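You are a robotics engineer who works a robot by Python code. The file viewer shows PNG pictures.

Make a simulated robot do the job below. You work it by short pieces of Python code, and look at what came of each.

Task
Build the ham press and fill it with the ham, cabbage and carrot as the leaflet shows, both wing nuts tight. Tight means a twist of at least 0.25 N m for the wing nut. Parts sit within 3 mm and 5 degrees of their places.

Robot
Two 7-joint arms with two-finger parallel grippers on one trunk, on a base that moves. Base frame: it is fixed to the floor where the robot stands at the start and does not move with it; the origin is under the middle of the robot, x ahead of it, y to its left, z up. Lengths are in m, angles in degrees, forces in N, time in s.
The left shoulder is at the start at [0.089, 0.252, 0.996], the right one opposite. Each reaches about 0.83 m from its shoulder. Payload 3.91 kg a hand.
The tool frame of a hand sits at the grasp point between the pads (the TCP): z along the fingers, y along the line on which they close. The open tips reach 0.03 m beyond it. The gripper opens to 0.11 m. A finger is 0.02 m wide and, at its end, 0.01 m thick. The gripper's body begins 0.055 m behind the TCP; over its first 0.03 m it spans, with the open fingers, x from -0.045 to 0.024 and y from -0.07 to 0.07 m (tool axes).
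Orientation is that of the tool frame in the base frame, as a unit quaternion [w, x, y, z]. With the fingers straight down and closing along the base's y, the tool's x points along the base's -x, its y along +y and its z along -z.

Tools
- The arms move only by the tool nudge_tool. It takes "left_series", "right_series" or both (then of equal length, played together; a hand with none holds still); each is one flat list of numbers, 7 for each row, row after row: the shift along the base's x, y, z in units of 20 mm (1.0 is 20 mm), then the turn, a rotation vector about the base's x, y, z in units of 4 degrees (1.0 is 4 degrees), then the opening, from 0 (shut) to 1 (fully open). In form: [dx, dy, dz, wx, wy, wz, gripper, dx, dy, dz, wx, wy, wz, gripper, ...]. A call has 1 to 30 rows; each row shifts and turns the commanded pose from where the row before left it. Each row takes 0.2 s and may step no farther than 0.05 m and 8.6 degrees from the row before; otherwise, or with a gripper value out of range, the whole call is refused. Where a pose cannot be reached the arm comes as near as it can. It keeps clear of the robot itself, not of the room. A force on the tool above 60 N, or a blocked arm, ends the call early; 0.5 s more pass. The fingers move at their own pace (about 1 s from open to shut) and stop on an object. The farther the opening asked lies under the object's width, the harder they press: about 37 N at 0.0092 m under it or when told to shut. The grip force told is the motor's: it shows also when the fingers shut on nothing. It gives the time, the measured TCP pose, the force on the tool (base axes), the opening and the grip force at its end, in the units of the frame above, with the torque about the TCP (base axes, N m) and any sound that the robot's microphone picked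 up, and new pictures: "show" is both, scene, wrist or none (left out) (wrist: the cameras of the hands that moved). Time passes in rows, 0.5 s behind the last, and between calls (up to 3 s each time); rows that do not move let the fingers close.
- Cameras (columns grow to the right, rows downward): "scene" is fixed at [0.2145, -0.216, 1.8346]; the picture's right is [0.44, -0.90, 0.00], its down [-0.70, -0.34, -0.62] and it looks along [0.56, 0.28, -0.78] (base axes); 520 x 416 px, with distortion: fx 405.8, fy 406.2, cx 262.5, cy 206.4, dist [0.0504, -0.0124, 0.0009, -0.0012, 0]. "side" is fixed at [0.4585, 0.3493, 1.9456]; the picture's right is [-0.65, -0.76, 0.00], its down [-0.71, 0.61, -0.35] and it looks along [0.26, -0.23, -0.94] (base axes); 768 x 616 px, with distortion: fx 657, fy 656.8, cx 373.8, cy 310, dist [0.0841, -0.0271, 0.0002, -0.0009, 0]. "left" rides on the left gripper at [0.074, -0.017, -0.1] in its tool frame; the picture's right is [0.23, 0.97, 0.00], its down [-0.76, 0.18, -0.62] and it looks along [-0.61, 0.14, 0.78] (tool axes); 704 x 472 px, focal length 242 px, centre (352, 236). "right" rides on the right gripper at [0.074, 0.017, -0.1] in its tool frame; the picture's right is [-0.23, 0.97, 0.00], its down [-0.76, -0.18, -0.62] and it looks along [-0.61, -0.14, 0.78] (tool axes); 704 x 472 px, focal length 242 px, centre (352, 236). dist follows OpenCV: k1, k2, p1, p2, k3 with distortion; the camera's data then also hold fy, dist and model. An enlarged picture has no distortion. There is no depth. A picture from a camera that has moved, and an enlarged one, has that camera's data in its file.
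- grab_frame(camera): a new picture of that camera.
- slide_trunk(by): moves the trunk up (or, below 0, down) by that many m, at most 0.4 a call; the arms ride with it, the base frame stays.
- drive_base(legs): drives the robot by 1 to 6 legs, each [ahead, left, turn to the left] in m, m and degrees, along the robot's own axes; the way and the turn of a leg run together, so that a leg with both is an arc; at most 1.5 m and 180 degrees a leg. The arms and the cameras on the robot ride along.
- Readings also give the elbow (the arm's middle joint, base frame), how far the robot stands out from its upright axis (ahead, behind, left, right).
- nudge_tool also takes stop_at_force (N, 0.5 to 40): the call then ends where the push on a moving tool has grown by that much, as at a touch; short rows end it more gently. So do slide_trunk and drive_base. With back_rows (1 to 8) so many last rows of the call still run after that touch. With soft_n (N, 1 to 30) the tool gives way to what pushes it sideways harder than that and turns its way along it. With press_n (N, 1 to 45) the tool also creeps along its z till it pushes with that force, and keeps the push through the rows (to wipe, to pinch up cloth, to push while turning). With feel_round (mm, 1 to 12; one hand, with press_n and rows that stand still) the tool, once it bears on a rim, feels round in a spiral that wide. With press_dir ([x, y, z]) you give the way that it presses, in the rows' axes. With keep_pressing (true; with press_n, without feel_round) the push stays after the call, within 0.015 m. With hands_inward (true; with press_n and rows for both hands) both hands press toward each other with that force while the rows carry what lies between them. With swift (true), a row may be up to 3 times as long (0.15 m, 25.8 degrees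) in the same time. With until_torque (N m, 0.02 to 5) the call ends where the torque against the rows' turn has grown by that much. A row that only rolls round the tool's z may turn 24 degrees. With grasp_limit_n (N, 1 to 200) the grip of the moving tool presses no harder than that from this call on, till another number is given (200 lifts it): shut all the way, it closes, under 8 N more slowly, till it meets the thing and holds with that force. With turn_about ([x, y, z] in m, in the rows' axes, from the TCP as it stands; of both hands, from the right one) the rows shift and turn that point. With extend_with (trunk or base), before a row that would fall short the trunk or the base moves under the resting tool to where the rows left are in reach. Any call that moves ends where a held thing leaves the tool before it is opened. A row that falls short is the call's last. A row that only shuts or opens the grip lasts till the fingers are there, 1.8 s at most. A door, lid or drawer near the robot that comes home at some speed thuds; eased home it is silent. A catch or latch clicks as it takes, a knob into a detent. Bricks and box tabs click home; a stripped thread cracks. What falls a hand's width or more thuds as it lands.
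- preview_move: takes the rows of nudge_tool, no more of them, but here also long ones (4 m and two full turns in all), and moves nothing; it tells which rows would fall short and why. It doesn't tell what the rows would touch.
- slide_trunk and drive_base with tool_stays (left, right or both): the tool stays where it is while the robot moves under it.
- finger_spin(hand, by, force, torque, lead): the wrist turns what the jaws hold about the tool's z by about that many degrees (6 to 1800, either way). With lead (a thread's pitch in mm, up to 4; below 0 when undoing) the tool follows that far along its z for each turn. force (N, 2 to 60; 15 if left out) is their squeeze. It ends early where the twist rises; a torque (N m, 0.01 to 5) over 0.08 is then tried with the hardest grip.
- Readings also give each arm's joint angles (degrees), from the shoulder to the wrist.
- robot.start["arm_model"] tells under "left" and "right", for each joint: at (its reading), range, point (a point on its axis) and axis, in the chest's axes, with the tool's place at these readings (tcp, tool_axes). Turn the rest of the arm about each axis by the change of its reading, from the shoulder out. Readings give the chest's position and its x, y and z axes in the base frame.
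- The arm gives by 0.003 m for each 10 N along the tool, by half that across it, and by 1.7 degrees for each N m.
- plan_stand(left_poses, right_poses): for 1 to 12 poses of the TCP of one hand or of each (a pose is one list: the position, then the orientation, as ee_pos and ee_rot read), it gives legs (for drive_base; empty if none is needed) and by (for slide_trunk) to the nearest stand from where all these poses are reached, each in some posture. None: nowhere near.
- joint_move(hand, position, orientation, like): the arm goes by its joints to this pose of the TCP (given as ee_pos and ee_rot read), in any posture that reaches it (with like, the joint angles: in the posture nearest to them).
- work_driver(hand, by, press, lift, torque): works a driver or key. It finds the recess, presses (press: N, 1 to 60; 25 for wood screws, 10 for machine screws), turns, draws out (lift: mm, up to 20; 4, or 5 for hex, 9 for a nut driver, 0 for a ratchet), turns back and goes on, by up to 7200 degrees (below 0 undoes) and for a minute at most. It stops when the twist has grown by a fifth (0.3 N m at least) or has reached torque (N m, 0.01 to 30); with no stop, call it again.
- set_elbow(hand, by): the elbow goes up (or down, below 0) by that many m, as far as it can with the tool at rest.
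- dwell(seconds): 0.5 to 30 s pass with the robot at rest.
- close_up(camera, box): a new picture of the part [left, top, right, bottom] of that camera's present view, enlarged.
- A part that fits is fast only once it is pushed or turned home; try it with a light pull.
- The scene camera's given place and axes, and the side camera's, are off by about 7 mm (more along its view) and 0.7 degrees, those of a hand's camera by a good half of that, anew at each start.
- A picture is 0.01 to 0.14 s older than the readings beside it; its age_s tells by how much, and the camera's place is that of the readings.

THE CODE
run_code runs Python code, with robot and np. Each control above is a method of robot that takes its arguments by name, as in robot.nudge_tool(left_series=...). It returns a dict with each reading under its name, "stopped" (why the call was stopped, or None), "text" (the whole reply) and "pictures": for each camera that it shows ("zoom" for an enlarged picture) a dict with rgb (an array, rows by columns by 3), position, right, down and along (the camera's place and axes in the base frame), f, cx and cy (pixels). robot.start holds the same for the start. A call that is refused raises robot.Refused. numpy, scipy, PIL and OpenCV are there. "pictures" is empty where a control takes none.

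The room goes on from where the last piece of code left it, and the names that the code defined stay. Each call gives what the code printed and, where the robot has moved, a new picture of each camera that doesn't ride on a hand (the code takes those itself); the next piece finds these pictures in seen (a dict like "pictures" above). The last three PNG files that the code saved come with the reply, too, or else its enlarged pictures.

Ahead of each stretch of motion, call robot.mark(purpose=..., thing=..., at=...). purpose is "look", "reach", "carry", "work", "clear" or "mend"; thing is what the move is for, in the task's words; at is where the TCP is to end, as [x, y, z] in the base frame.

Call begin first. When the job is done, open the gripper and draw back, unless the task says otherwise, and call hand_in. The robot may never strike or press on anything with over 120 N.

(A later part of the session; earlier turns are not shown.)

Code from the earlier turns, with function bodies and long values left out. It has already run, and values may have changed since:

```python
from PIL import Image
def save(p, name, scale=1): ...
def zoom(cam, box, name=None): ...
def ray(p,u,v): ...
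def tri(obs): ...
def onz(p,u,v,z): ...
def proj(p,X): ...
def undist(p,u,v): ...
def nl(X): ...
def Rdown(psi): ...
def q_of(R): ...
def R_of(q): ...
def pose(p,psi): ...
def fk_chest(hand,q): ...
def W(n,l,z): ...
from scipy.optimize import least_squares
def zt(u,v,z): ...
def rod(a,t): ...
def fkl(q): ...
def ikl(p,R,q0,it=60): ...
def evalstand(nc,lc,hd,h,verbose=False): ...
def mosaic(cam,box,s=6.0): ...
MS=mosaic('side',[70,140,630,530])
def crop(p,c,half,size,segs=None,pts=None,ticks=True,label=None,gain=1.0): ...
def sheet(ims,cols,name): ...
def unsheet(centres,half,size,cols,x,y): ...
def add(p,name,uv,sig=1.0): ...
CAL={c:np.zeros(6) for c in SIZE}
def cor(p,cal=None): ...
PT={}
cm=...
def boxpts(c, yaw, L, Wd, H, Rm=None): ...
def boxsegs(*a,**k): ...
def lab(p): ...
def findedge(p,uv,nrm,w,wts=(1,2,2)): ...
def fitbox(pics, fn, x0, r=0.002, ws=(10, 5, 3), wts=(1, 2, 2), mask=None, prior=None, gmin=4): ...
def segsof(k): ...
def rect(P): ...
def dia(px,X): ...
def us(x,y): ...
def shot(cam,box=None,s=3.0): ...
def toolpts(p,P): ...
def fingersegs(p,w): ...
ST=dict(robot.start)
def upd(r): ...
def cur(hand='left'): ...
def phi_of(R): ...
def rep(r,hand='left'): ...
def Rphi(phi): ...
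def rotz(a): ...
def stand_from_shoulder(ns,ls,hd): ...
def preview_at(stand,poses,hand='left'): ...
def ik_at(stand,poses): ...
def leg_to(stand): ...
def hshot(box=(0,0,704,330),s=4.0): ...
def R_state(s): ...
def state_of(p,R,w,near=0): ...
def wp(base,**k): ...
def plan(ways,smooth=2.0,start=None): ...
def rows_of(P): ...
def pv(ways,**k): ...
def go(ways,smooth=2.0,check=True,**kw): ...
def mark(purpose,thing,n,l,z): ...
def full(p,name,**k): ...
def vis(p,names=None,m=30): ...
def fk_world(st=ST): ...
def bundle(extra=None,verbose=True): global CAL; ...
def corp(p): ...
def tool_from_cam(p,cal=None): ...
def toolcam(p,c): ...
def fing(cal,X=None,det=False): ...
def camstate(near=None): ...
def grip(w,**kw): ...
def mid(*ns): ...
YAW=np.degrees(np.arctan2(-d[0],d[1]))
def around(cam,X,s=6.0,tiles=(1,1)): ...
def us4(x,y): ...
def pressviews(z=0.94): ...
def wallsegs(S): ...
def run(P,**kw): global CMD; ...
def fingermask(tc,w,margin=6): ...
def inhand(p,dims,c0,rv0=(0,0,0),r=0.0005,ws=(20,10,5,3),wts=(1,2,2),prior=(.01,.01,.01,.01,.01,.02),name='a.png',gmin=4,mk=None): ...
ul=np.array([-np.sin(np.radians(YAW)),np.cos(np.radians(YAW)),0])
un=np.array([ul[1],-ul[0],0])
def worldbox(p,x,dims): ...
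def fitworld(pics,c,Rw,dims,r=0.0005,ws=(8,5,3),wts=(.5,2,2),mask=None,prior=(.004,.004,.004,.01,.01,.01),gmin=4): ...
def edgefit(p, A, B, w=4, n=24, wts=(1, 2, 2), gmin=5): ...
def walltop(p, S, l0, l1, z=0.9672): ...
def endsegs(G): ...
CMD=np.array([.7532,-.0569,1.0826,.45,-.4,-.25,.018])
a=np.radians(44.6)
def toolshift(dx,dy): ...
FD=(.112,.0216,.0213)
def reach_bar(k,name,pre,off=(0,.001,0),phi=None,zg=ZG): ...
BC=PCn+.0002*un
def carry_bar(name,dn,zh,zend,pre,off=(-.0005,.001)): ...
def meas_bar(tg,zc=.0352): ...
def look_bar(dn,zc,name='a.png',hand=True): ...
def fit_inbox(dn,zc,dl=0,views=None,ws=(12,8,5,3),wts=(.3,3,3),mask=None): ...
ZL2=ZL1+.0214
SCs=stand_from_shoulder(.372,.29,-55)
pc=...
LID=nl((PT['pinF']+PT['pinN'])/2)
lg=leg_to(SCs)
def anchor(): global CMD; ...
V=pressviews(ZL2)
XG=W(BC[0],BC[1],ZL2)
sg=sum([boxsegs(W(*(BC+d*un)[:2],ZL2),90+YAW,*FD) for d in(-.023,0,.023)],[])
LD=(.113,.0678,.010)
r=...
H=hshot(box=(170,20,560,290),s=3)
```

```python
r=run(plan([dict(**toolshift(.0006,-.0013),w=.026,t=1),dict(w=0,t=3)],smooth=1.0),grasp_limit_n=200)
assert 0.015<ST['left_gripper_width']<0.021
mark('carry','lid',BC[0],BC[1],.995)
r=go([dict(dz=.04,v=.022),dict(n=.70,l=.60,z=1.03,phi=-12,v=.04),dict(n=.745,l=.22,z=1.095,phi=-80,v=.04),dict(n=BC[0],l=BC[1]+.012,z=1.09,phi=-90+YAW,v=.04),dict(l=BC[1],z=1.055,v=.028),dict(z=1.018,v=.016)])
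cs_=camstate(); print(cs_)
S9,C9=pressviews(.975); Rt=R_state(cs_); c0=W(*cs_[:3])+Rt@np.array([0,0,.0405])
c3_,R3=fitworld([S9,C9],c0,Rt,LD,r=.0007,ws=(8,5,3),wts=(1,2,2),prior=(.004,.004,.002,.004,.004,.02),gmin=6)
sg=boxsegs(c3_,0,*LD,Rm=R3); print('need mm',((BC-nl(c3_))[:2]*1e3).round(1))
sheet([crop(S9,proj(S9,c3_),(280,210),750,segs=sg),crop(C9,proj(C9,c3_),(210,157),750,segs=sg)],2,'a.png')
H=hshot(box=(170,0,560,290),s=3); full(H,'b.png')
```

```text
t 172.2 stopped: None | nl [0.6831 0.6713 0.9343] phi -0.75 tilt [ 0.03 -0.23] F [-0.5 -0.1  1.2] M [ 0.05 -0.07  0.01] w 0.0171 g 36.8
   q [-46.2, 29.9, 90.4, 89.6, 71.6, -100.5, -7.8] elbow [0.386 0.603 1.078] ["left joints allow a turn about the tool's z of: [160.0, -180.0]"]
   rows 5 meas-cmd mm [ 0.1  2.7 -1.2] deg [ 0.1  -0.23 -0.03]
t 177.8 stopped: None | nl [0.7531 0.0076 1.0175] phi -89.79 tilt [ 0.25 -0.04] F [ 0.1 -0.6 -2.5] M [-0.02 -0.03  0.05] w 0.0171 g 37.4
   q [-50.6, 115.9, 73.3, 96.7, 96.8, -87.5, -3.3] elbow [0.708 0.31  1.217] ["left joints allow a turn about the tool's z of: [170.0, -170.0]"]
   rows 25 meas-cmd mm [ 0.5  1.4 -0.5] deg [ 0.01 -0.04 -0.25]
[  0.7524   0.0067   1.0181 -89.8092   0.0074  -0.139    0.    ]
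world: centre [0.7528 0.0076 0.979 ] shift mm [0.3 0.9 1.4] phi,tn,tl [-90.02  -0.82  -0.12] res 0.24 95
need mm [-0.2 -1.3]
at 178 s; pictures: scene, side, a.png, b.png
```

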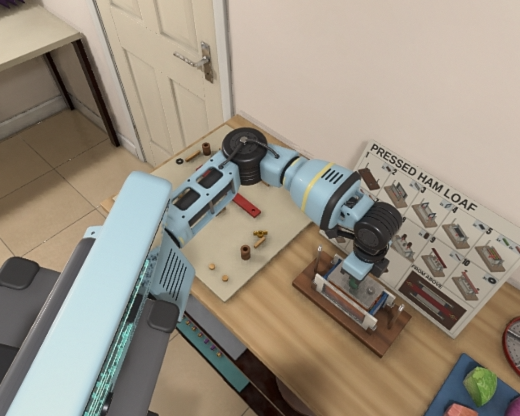

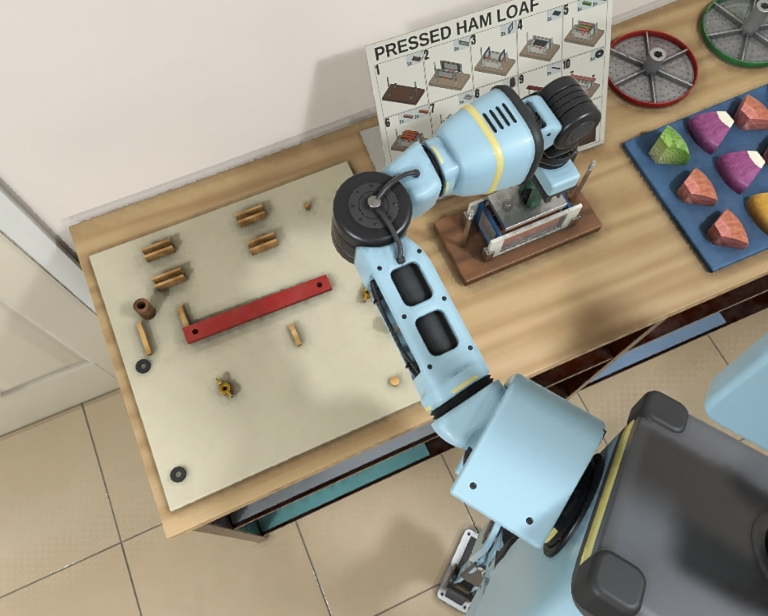

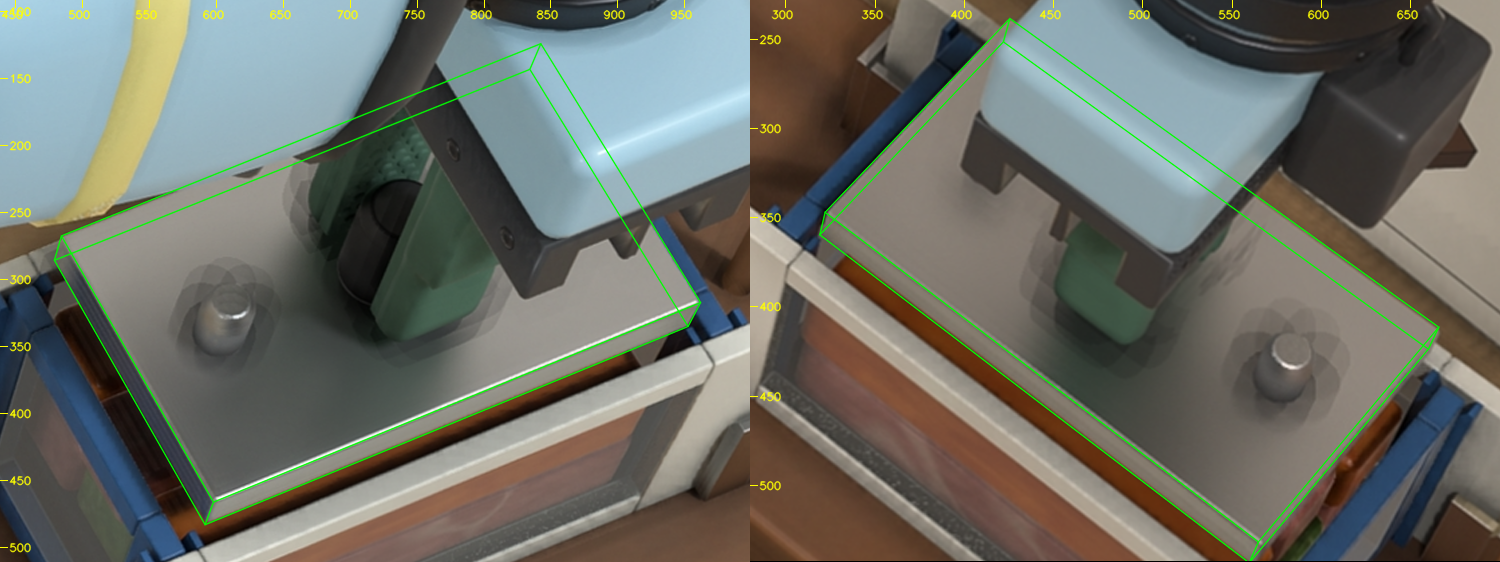

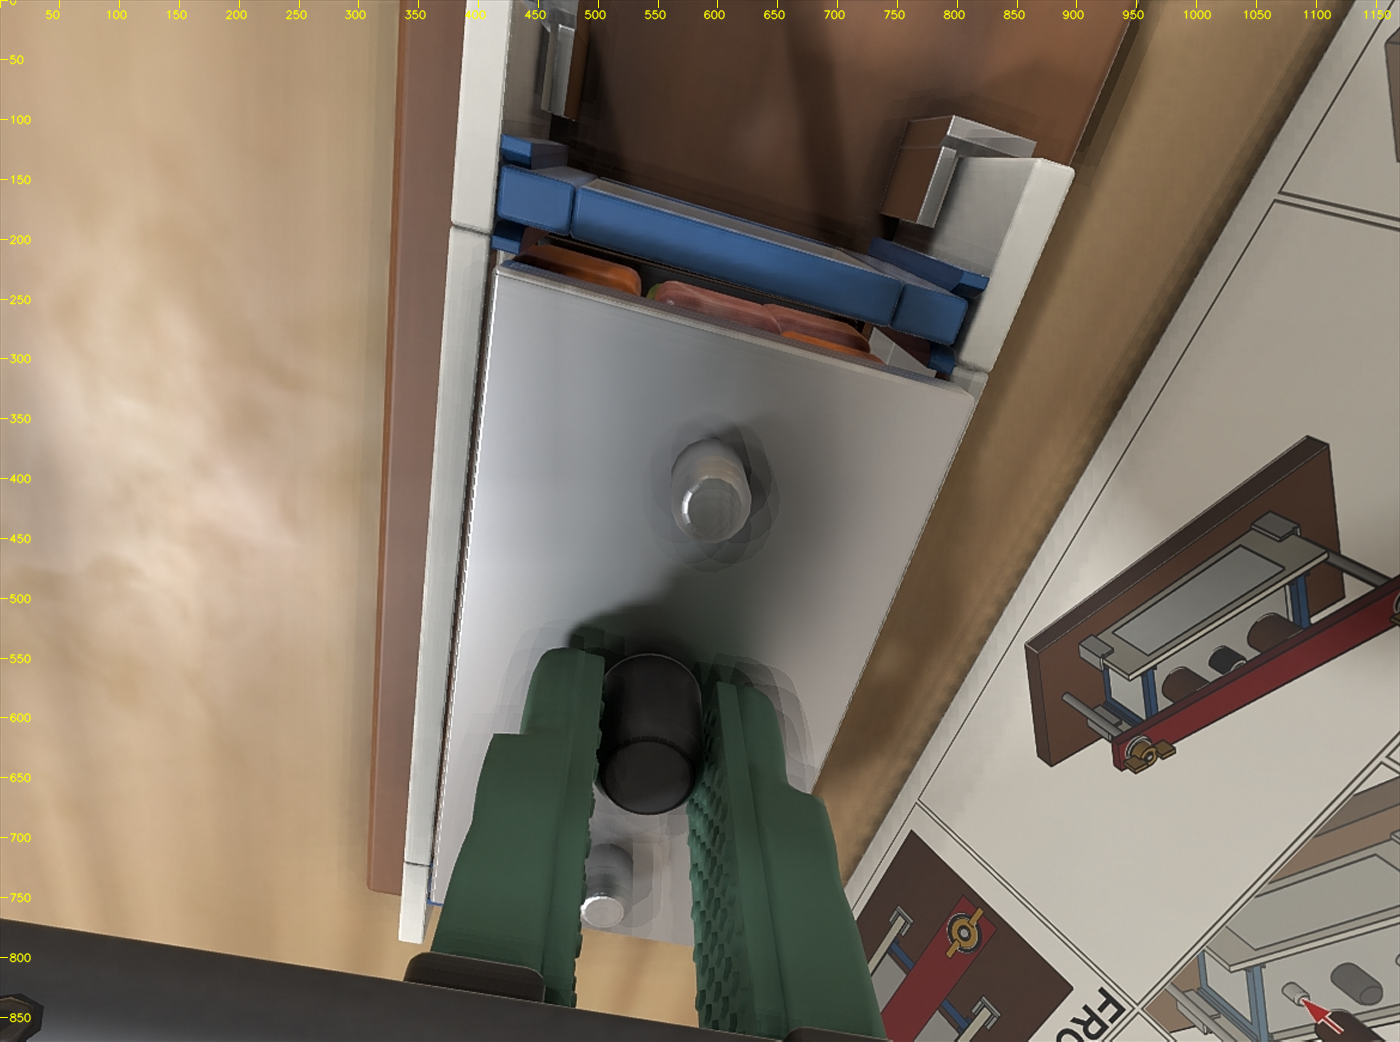

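```python
OFF=np.array([0,.001,0])
r=go([dict(dn=-.0002,dl=-.0013,dz=-.002,dphi=.2,dtn=.2,t=1.5),dict(dz=-.0242,v=.004)],smooth=1.0,stop_at_force=7)
cs_=camstate(); print(cs_)
S9,C9=pressviews(.955); c0=W(BC[0],BC[1],.9545); sg=boxsegs(c0,90+YAW,*LD)
sheet([crop(S9,proj(S9,c0),(280,210),750,segs=sg),crop(C9,proj(C9,c0),(210,157),750,segs=sg)],2,'a.png')
```

```text
t 180.3 stopped: stopped in row 9 (left hand): the force on the tool changed by as much as was asked; the commanded pose now lies on the row's line, as far along as the tool got | nl [0.7513 0.0067 0.995 ] phi -89.79 tilt [ 0.25 -0.04] F [ 0.2  0.5 -2.6] M [-0.01 -0.    0.01] w 0.0171 g 36.6
   q [-46.8, 116.8, 65.4, 97.0, 98.0, -82.5, -3.2] elbow [0.702 0.309 1.223] ["left joints allow a turn about the tool's z of: [170.0, -170.0]", "stopped in row 9 (left hand): the force on the tool changed by as much as was asked; the commanded pose now lies on the row's line, as far along as the tool got"]
   rows 9 meas-cmd mm [-1.1  1.7 -0. ] deg [-0.19 -0.24 -0.25]
[  0.7526   0.0048   0.9962 -89.7769   0.0167  -0.0792   0.    ]
at 180 s; pictures: scene, side, a.png
```

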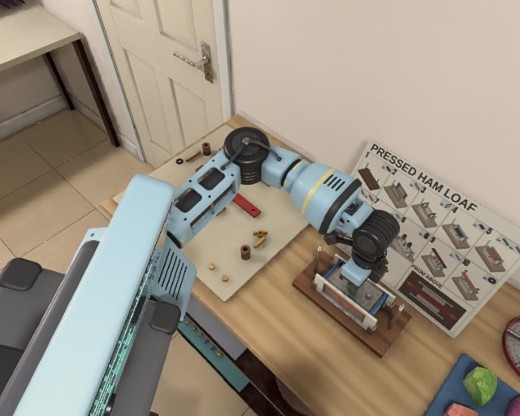

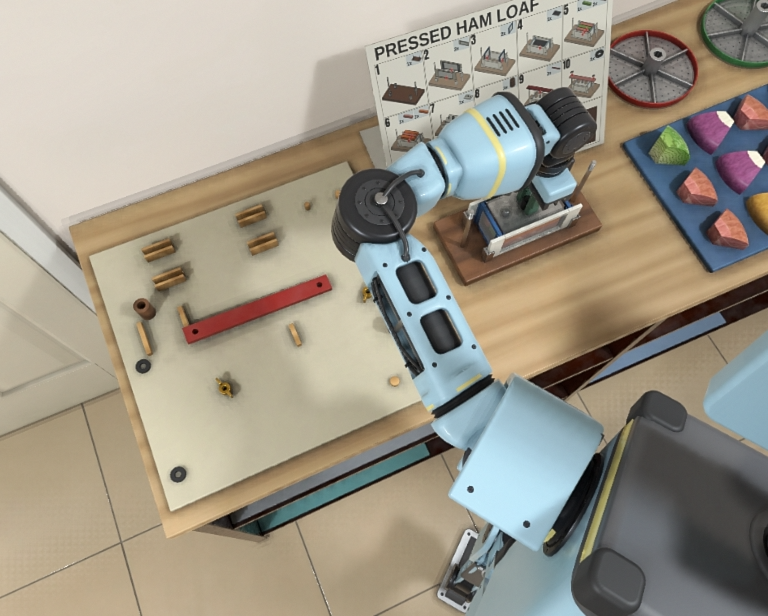

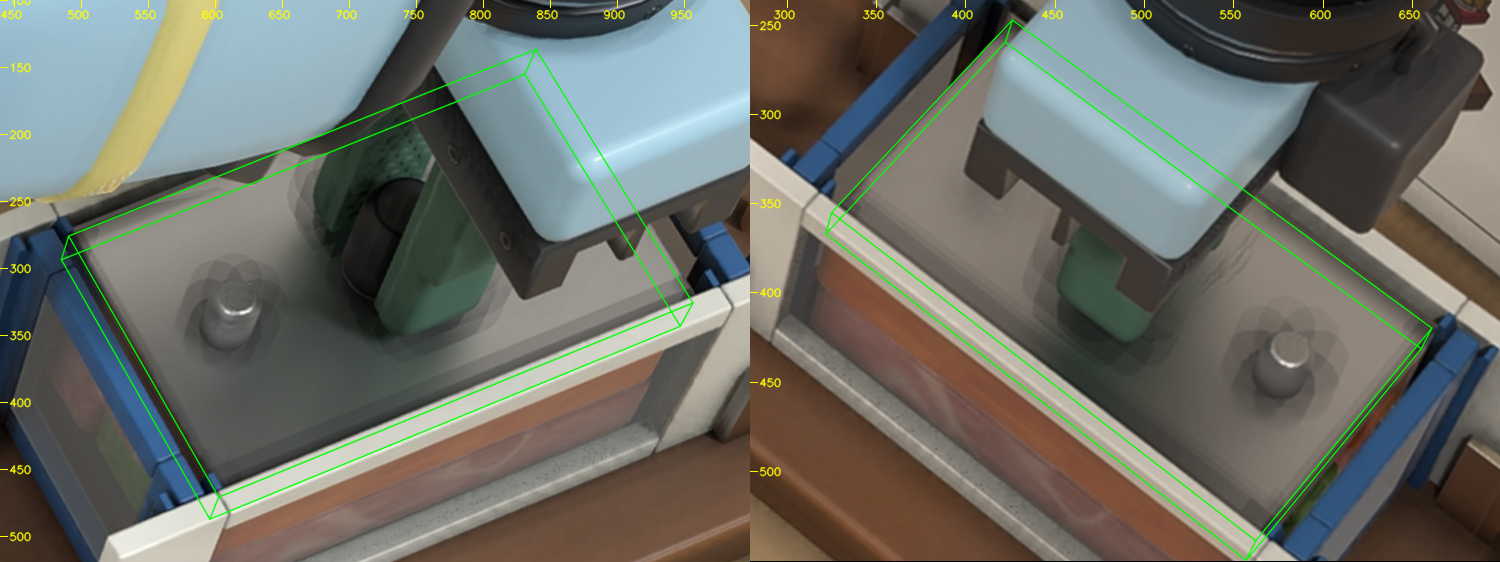

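```python
def circ(c,r,ax=(0,0,1),n=48):
    ax=np.array(ax,float); ax/=np.linalg.norm(ax); e1=np.cross(ax,[0,1,0.01]); e1/=np.linalg.norm(e1); e2=np.cross(ax,e1); t=np.linspace(0,2*np.pi,n+1)
    return np.array(c)+r*(np.cos(t)[:,None]*e1+np.sin(t)[:,None]*e2)
def fitcirc(pics,c0,rings,ws=(12,6,3),prior=(.005,.005,.001),wts=(1,2,2),masks=None,gmin=5,free_r=False,ax=(0,0,1)):
    # rings: (radius, offset along the axis)
    x=np.r_[np.array(c0,float),np.zeros(len(rings))]; x0=x.copy(); ax=np.array(ax,float); pr=np.r_[np.array(prior)/2,[.0005 if free_r else 1e-5]*len(rings)]
    for w in ws:
        data=[]
        for ip,p in enumerate(pics):
            for ir,(r,dz) in enumerate(rings):
                uv=proj(p,circ(x[:3]+ax*dz,r+x[3+ir],ax))
                for i in range(48):
                    tg=uv[i+1]-uv[i-1 if i else 47]; nr=np.array([tg[1],-tg[0]])/np.linalg.norm(tg); q=uv[i]
                    if not(w+2<q[0]<p['rgb'].shape[1]-w-2 and w+2<q[1]<p['rgb'].shape[0]-w-2): continue
                    if masks and masks[ip] is not None and masks[ip][int(q[1]),int(q[0])]: continue
                    e,g=findedge(p,q,nr,w,wts)
                    if g>gmin: data.append((ip,ir,i,nr,e))
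        def res(x):
            UV=[[proj(p,circ(x[:3]+ax*dz,r+x[3+ir],ax)) for ir,(r,dz) in enumerate(rings)] for p in pics]
            return np.r_[[nr@(e-UV[ip][ir][i]) for ip,ir,i,nr,e in data],(x-x0)/pr]
        x=least_squares(res,x,loss='cauchy',f_scale=0.7,x_scale=1e-3).x
    e=res(x)[:len(data)]; return x,float(np.median(np.abs(e))),len(data)
def circ_inhand(p,c0,rings,name='a.png',half=110,**k):
    tc=toolcam(p,CAL['left']); m=fingermask(tc,p['w'],3)
    x,e,n=fitcirc([tc],c0,rings,masks=[m],**k); print('in tool mm',(x*1e3).round(2),'res',round(e,2),n)
    if name: sheet([crop(tc,proj(tc,x[:3]),half*p['f']/725,800,segs=[circ(x[:3]+np.array([0,0,dz]),r+x[3+i]) for i,(r,dz) in enumerate(rings)])],1,name)
    return x
cMS=cor(MS); SP2=nl(onz(cMS,*unsheet(cm,75,300,5,1357,1032),PT['sp1'][2])); SP1=nl(PT['sp1']); print(SP2)
mark('clear','lid',BC[0],BC[1],1.08)
r=grip(0.027)
mark('reach','spacer',SP2[0],SP2[1],.9405)
r=go([dict(z=1.05,v=.03,w=.033),dict(l=.06,z=1.08,w=.042,tn=0),dict(n=.70,l=.22,z=1.065),dict(n=SP2[0]+.003,l=SP2[1]-.005,z=1.015,phi=-90),dict(n=SP2[0],l=SP2[1],z=.985,v=.03),dict(z=.9405,v=.018)])
print(camstate())
H=hshot(box=(270,130,440,290),s=5)
x=circ_inhand(H,[0,0,.0145],[(.013,0),(.0071,0)],ws=(20,10,5,3),prior=(.005,.005,.002),free_r=True)
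```

```text
[0.6643 0.2849 0.9256]
t 180.9 stopped: None | nl [0.7516 0.0064 0.9951] phi -89.79 tilt [-0.12  0.23] F [0.5 0.5 0.2] M [-0.01  0.02 -0.01] w 0.0271 g 0.0
   q [-46.9, 117.1, 65.4, 96.5, 98.4, -82.8, -3.5] elbow [0.705 0.306 1.224] ["left joints allow a turn about the tool's z of: [170.0, -170.0]"]
   rows 1 meas-cmd mm [-0.8  1.5  0.1] deg [-0.19  0.03  0.12]
t 184.4 stopped: None | nl [0.6636 0.2858 0.94  ] phi -89.79 tilt [-0.23 -0.12] F [-1.   0.3  0.9] M [-0.01  0.03  0.05] w 0.0424 g 0.1
   q [-43.1, 57.8, 65.8, 136.2, 79.0, -96.7, -18.5] elbow [0.536 0.565 1.101] ["left joints allow a turn about the tool's z of: [150.0, -190.0]"]
   rows 15 meas-cmd mm [-0.8  0.9 -0.5] deg [ 0.21 -0.12  0.23]
[  0.6649   0.2856   0.9408 -89.7282   0.0847   0.3047   0.042 ]
in tool mm [ 0.61 -1.28 14.62 -0.12  0.01] res 0.12 88
at 184 s; pictures: scene, side, a.png
```

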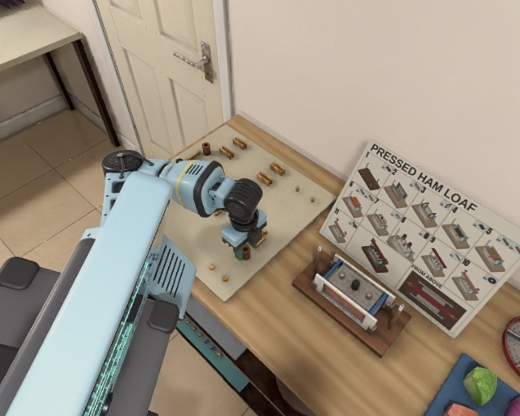

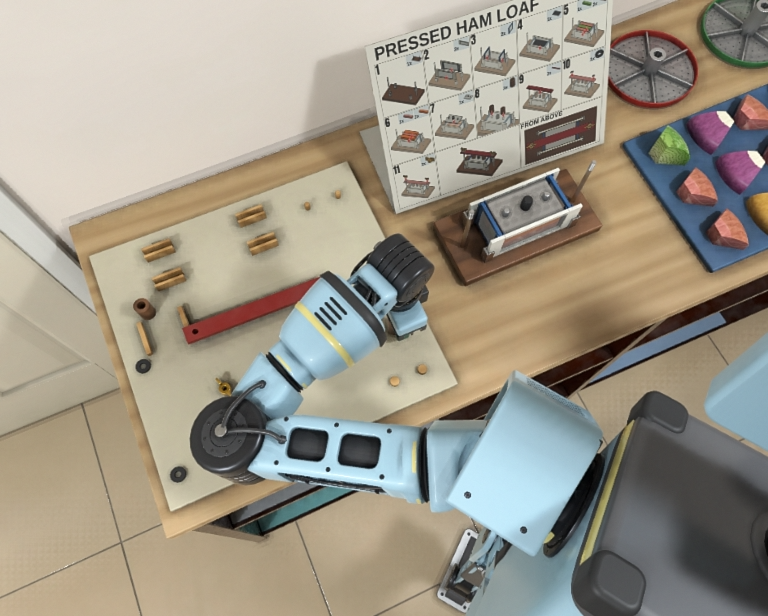

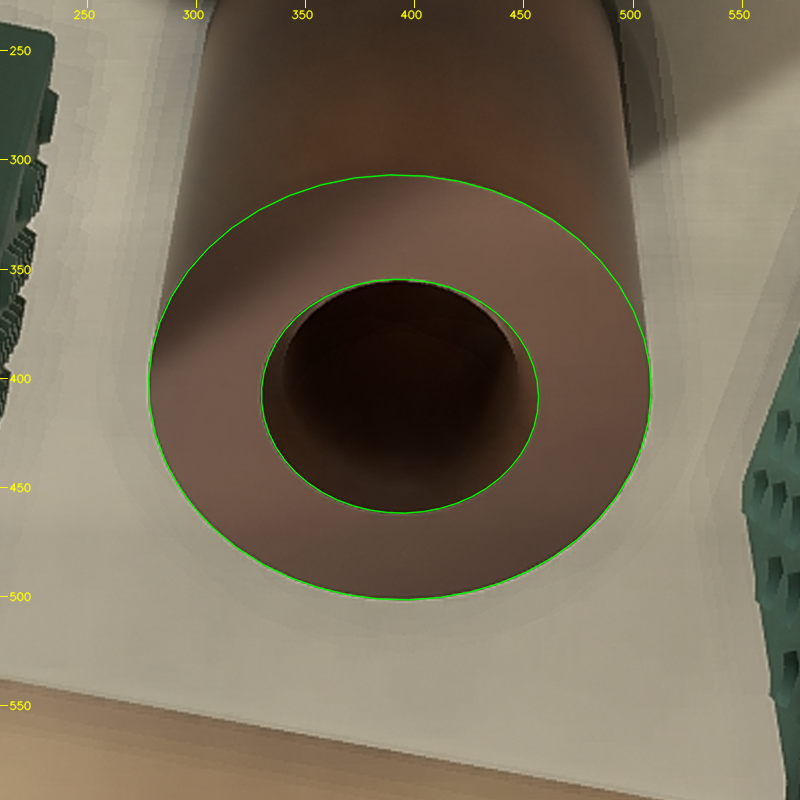

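```python
S9,C9=pressviews(.97); PIN=[]; ims=[]
for d in(-.038,.038):
    c0=W(*(BC+d*ul)[:2],.974); x,e,n=fitcirc([S9,C9],c0,[(.004,0)],ws=(6,4,3),prior=(.003,.003,.002),wts=(2,1,1),free_r=True); PIN.append(nl(x[:3])); print(nl(x[:3]),x[3],e,n)
    ims+=[crop(p,proj(p,x[:3]),h,300,segs=[circ(x[:3],.004+x[3]),circ(x[:3]-[0,0,.0142],.0055)]) for p,h in((S9,45),(C9,32))]
c0=W(BC[0],BC[1],.984); x,e,n=fitcirc([S9,C9],c0,[(.0075,0)],ws=(6,4,3),prior=(.003,.003,.002),wts=(2,1,1),free_r=True); print('knob',nl(x[:3]),x[3],e,n)
ims+=[crop(p,proj(p,x[:3]),h,300,segs=[circ(x[:3],.0075+x[3])]) for p,h in((S9,45),(C9,32))]
sheet(ims,4,'a.png'); print(BC)
```

```text
[ 0.7527 -0.0323  0.9743] 9.400824617325874e-05 0.22607551599729037 96
[0.7525 0.0437 0.9743] 8.127975384073039e-05 0.17906510874151998 96
knob [0.7526 0.0057 0.9846] -0.00029784173659869515 0.8415252415586298 94
[0.7526 0.0063 0.9339]
at 184 s; pictures: a.png
```

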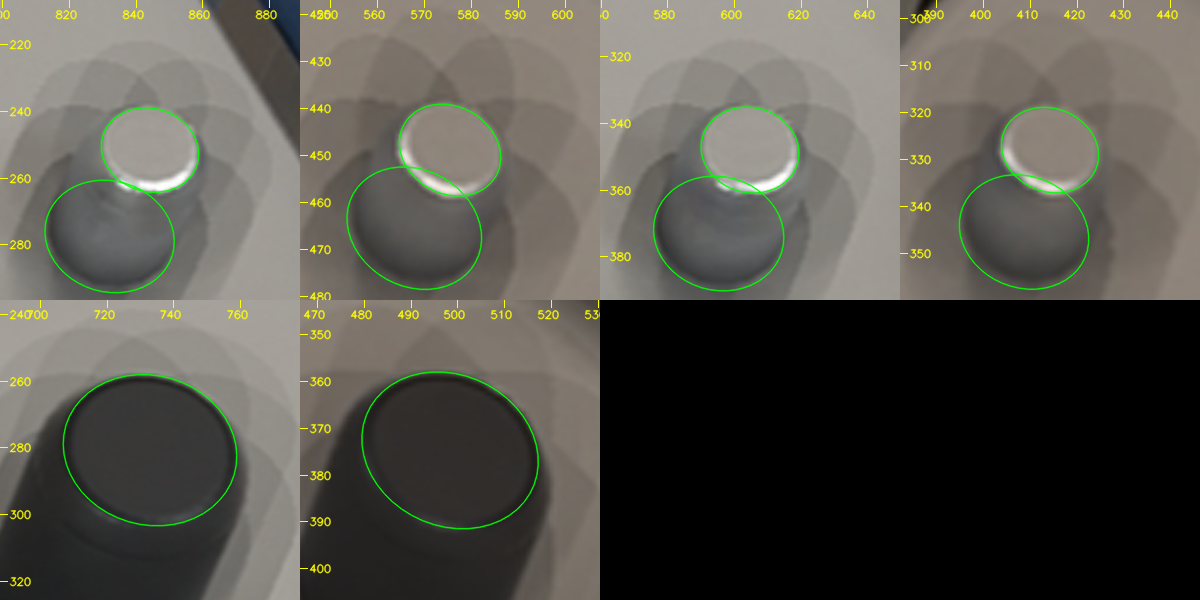

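```python
r=run(plan([dict(**toolshift(.0006,-.0009),w=.034,t=1),dict(w=0,t=3)],smooth=1.0),grasp_limit_n=20)
assert 0.021<ST['left_gripper_width']<0.028
def meas_spacer(tg):
    cs_=camstate(); print(cs_); Rt=R_state(cs_); c0=W(*cs_[:3])+Rt@np.array([0,0,.0146])
    S9=around('side',c0-[0,0,.02]); C9=around('scene',c0-[0,0,.02])
    H=hshot(box=(270,100,440,290),s=5)
    sg=[circ(W(tg[0],tg[1],c0[2]),.0129),circ(W(tg[0],tg[1],c0[2]-.0357),.0129)]
    sheet([crop(S9,proj(S9,c0-[0,0,.02]),130,520,segs=sg),crop(C9,proj(C9,c0-[0,0,.02]),86,520,segs=sg)],2,'a.png')
    return S9,C9,c0,H
tg=PIN[0]; mark('carry','spacer',tg[0],tg[1],1.010)
r=go([dict(dz=.04,v=.025),dict(n=.70,l=.255,z=1.06),dict(n=.745,l=.16,z=1.105),dict(n=tg[0],l=tg[1]+.012,z=1.10,phi=-90+YAW),dict(l=tg[1]-.0007,z=1.065,v=.028),dict(z=1.028,v=.016)])
S9,C9,c0,H=meas_spacer(tg)
```

```text
t 186.2 stopped: None | nl [0.6637 0.2872 0.9409] phi -89.79 tilt [-0.23 -0.12] F [-0.1 -0.   0.8] M [ 0.01 -0.01  0.02] w 0.025 g 18.1
   q [-43.2, 57.6, 65.8, 136.4, 78.9, -96.8, -18.6] elbow [0.538 0.567 1.1  ] ["left joints allow a turn about the tool's z of: [150.0, -190.0]"]
   rows 5 meas-cmd mm [0.2 1.7 0.4] deg [ 0.21 -0.12  0.23]
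t 189.7 stopped: None | nl [ 0.7518 -0.0325  1.0287] phi -89.79 tilt [0. 0.] F [-0.9  0.1  0.6] M [ 0.02 -0.    0.  ] w 0.025 g 17.7
   q [-49.9, 122.8, 72.8, 89.8, 99.3, -87.3, -3.5] elbow [0.703 0.272 1.226] ["left joints allow a turn about the tool's z of: [170.0, -170.0]"]
   rows 16 meas-cmd mm [-0.8  0.5  0.7] deg [0.01 0.   0.  ]
[  0.7545  -0.0328   1.0275 -89.8144  -0.0001   0.1606   0.    ]
at 190 s; pictures: scene, side, a.png
```

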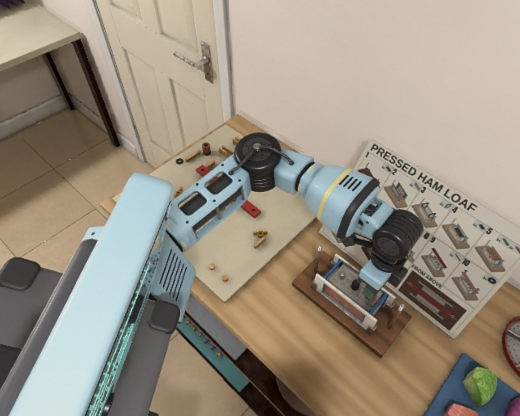

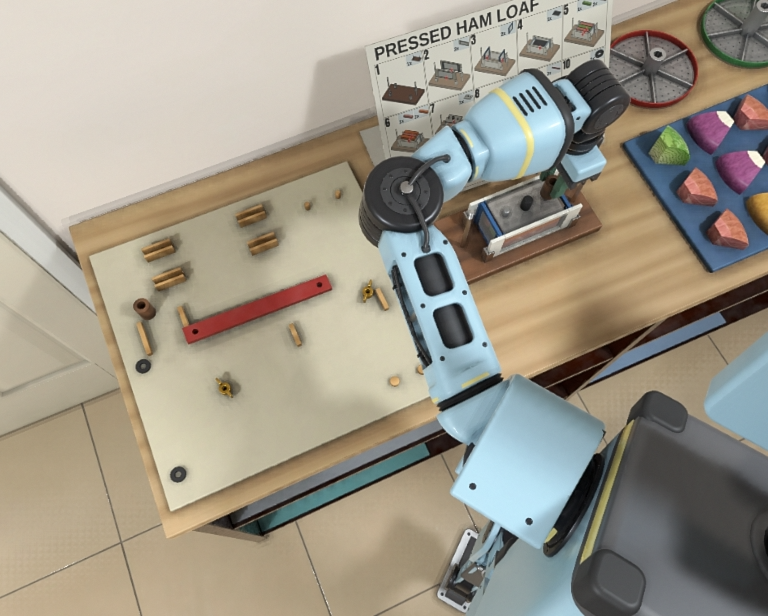

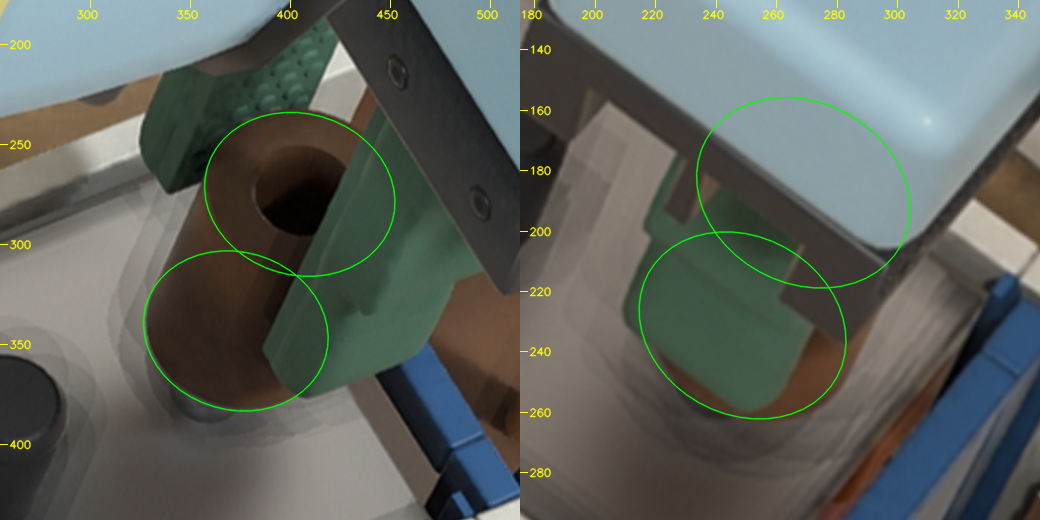

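```python
OFF=np.array([0,.0005,0])
r=go([dict(dz=-.0192,v=.004)],smooth=1.0,stop_at_force=5)
print(camstate())
```

```text
t 191.6 stopped: stopped in row 6 (left hand): the force on the tool changed by as much as was asked; the commanded pose now lies on the row's line, as far along as the tool got | nl [ 0.752  -0.0334  1.0116] phi -89.79 tilt [-0.07 -0.09] F [-0.2 -0.5  0.9] M [-0.02 -0.01 -0.03] w 0.025 g 17.6
   q [-48.1, 123.0, 68.7, 90.4, 100.1, -84.4, -3.5] elbow [0.702 0.273 1.227] ["left joints allow a turn about the tool's z of: [170.0, -170.0]", "stopped in row 6 (left hand): the force on the tool changed by as much as was asked; the commanded pose now lies on the row's line, as far along as the tool got"]
   rows 6 meas-cmd mm [-0.6 -0.4 -0.1] deg [ 0.01 -0.09  0.07]
[  0.7526  -0.0329   1.0117 -89.8735  -0.0309   0.08     0.    ]
at 192 s; pictures: scene, side
```

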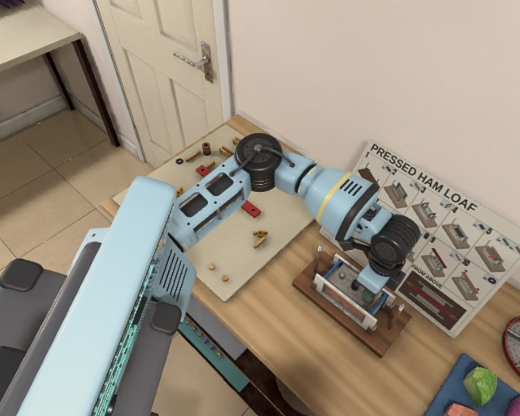

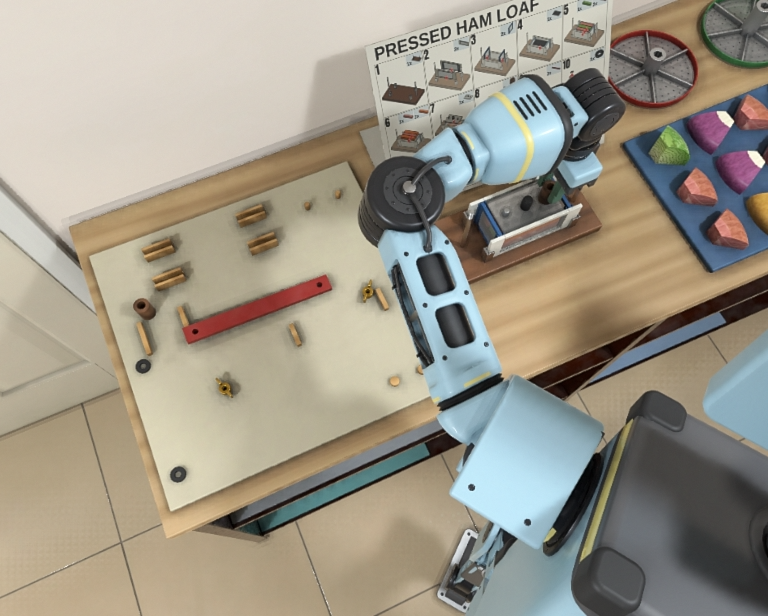

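```python
import inspect
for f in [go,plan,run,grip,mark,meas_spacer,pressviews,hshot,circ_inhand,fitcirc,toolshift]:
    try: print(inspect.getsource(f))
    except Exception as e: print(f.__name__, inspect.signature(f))
print(CMD)
print({k:ST[k] for k in ST if k not in('pictures','text')})
```

```text
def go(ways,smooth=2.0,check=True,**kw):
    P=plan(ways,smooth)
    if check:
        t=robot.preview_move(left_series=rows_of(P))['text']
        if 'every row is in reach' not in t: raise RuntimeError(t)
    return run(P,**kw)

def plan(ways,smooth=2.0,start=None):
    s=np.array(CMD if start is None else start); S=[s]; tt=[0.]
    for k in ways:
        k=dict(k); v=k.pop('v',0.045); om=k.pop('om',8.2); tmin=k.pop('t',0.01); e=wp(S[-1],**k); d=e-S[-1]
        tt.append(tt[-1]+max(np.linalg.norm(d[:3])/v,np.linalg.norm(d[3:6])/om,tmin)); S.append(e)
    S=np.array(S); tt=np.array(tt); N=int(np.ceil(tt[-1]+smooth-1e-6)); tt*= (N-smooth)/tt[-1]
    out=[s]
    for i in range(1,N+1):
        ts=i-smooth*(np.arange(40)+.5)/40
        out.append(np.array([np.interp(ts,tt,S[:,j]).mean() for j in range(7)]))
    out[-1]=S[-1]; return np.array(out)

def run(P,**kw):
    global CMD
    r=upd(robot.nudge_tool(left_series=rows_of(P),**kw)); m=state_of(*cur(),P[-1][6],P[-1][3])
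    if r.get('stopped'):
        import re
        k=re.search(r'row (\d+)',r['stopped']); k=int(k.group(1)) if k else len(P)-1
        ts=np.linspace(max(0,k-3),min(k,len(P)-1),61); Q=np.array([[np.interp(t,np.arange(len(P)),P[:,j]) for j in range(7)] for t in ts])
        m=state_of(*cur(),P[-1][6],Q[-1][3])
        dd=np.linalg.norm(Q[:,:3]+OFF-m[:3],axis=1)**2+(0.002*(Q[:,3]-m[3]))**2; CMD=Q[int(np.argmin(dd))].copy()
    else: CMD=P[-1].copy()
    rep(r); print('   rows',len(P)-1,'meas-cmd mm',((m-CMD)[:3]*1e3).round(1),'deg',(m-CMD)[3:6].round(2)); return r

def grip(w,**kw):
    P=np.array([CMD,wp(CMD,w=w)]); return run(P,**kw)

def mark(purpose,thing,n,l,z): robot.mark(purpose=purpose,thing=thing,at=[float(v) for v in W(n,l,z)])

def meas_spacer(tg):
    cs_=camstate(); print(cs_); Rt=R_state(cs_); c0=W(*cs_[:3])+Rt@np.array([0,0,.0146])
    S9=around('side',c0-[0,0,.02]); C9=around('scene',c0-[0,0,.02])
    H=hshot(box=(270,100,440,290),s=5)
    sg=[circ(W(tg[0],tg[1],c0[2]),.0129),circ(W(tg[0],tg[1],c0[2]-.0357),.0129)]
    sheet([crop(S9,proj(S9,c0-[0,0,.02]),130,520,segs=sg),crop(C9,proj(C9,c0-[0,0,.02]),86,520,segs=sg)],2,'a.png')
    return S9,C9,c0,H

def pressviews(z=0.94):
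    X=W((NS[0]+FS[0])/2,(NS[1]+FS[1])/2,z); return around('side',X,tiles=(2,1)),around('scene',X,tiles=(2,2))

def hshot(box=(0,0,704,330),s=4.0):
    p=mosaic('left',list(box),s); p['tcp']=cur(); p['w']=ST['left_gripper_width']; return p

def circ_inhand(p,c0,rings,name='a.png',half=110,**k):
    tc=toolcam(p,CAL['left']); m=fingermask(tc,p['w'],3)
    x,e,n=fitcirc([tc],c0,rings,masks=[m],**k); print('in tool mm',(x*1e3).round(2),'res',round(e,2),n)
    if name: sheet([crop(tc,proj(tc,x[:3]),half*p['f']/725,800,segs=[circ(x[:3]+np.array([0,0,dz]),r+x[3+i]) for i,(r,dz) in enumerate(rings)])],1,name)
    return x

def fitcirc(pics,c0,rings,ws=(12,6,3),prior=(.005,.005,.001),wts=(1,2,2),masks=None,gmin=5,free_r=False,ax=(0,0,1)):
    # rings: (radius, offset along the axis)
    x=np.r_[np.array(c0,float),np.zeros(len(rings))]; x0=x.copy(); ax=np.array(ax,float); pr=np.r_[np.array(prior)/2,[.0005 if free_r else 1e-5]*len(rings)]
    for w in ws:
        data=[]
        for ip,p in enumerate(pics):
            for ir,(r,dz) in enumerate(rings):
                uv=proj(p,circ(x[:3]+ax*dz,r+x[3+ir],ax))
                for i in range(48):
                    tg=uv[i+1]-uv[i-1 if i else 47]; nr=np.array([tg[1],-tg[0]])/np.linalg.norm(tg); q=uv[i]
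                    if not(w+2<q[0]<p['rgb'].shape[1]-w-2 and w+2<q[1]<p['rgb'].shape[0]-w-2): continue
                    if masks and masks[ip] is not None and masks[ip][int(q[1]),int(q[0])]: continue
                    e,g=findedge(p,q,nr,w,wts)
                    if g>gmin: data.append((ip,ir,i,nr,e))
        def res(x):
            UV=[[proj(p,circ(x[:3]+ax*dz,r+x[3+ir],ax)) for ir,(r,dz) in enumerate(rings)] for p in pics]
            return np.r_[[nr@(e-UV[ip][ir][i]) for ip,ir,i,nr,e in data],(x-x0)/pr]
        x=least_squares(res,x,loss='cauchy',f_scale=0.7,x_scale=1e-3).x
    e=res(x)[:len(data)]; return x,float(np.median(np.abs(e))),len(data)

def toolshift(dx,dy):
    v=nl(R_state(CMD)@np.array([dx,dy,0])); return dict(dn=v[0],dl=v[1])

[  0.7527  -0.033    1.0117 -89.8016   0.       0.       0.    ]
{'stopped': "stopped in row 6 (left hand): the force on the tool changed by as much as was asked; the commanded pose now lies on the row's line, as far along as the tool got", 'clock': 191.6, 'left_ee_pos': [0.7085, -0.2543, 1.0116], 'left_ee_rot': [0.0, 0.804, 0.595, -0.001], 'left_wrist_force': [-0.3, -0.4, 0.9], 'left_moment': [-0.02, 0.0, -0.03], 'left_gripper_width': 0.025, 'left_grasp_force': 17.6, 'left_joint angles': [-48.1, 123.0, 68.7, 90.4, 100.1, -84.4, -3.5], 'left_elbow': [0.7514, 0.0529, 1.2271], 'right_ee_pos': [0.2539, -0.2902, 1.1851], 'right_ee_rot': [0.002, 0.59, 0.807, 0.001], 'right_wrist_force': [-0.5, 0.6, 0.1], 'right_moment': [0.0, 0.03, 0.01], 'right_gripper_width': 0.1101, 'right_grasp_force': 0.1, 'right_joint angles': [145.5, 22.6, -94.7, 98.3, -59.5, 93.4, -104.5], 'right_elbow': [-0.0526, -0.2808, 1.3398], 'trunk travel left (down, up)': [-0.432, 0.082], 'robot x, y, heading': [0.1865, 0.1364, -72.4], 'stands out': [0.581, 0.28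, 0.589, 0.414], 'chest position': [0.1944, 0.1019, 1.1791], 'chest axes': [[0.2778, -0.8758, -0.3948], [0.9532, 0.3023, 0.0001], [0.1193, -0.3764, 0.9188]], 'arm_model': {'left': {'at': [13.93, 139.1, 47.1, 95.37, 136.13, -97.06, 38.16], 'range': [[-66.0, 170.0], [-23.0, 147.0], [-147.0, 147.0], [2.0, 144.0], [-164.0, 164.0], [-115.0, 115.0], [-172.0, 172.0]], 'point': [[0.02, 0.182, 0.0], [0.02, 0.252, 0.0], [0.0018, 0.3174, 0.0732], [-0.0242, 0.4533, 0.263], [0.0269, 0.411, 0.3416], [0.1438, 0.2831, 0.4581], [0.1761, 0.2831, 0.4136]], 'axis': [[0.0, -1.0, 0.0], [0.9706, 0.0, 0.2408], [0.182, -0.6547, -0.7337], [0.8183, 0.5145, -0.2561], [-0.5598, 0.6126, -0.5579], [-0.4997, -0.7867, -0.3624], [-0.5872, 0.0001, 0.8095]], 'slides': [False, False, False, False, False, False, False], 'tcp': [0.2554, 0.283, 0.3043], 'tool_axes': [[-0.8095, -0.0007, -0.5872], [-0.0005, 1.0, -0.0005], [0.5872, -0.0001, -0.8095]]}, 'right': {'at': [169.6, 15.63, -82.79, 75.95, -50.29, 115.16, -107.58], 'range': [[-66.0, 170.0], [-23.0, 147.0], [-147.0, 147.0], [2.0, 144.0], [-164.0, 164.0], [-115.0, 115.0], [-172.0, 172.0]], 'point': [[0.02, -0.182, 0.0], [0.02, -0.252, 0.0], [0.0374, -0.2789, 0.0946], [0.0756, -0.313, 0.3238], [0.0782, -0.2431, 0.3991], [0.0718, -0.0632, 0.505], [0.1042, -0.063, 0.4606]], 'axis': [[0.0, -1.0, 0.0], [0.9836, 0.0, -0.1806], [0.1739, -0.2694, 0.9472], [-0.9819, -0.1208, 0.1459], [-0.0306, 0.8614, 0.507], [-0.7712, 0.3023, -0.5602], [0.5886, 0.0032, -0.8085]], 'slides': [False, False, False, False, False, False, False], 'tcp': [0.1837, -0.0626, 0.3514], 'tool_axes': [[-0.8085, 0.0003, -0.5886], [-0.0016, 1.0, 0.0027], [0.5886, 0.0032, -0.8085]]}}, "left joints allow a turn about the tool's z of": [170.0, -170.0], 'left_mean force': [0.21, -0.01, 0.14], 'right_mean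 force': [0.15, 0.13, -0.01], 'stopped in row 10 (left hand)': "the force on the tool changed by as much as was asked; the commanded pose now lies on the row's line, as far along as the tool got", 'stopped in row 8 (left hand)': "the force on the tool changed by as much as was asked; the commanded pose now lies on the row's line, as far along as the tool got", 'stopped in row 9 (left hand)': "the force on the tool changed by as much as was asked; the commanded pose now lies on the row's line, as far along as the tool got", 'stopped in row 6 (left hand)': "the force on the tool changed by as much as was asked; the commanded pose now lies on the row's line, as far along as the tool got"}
at 192 s; pictures: none, as the robot has not moved
```

```python
S9,C9=pressviews(0.97)
c0=W(*PIN[0],0.96)
sg=[circ(W(*PIN[0],0.9957),.0129),circ(W(*PIN[0],0.96),.0129)]
sheet([crop(S9,proj(S9,c0+[0,0,.02]),160,600,segs=sg),crop(C9,proj(C9,c0+[0,0,.02]),110,600,segs=sg)],2,'a.png')
from PIL import Image
a=robot.grab_frame(camera='side')['pictures']['side']; Image.fromarray(a['rgb']).save('b.png')
a=robot.grab_frame(camera='scene')['pictures']['scene']; Image.fromarray(a['rgb']).save('c.png')
print(SP1,OFF)
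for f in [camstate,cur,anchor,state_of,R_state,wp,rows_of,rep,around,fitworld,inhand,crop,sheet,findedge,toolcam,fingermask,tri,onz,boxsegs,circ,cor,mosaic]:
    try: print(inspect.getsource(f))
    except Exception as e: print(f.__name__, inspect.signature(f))
```

```text
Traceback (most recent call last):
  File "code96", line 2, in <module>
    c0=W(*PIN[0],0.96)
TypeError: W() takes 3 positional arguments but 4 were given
at 192 s; pictures: 718_zoom.png, 719_zoom.png, 720_zoom.png
```

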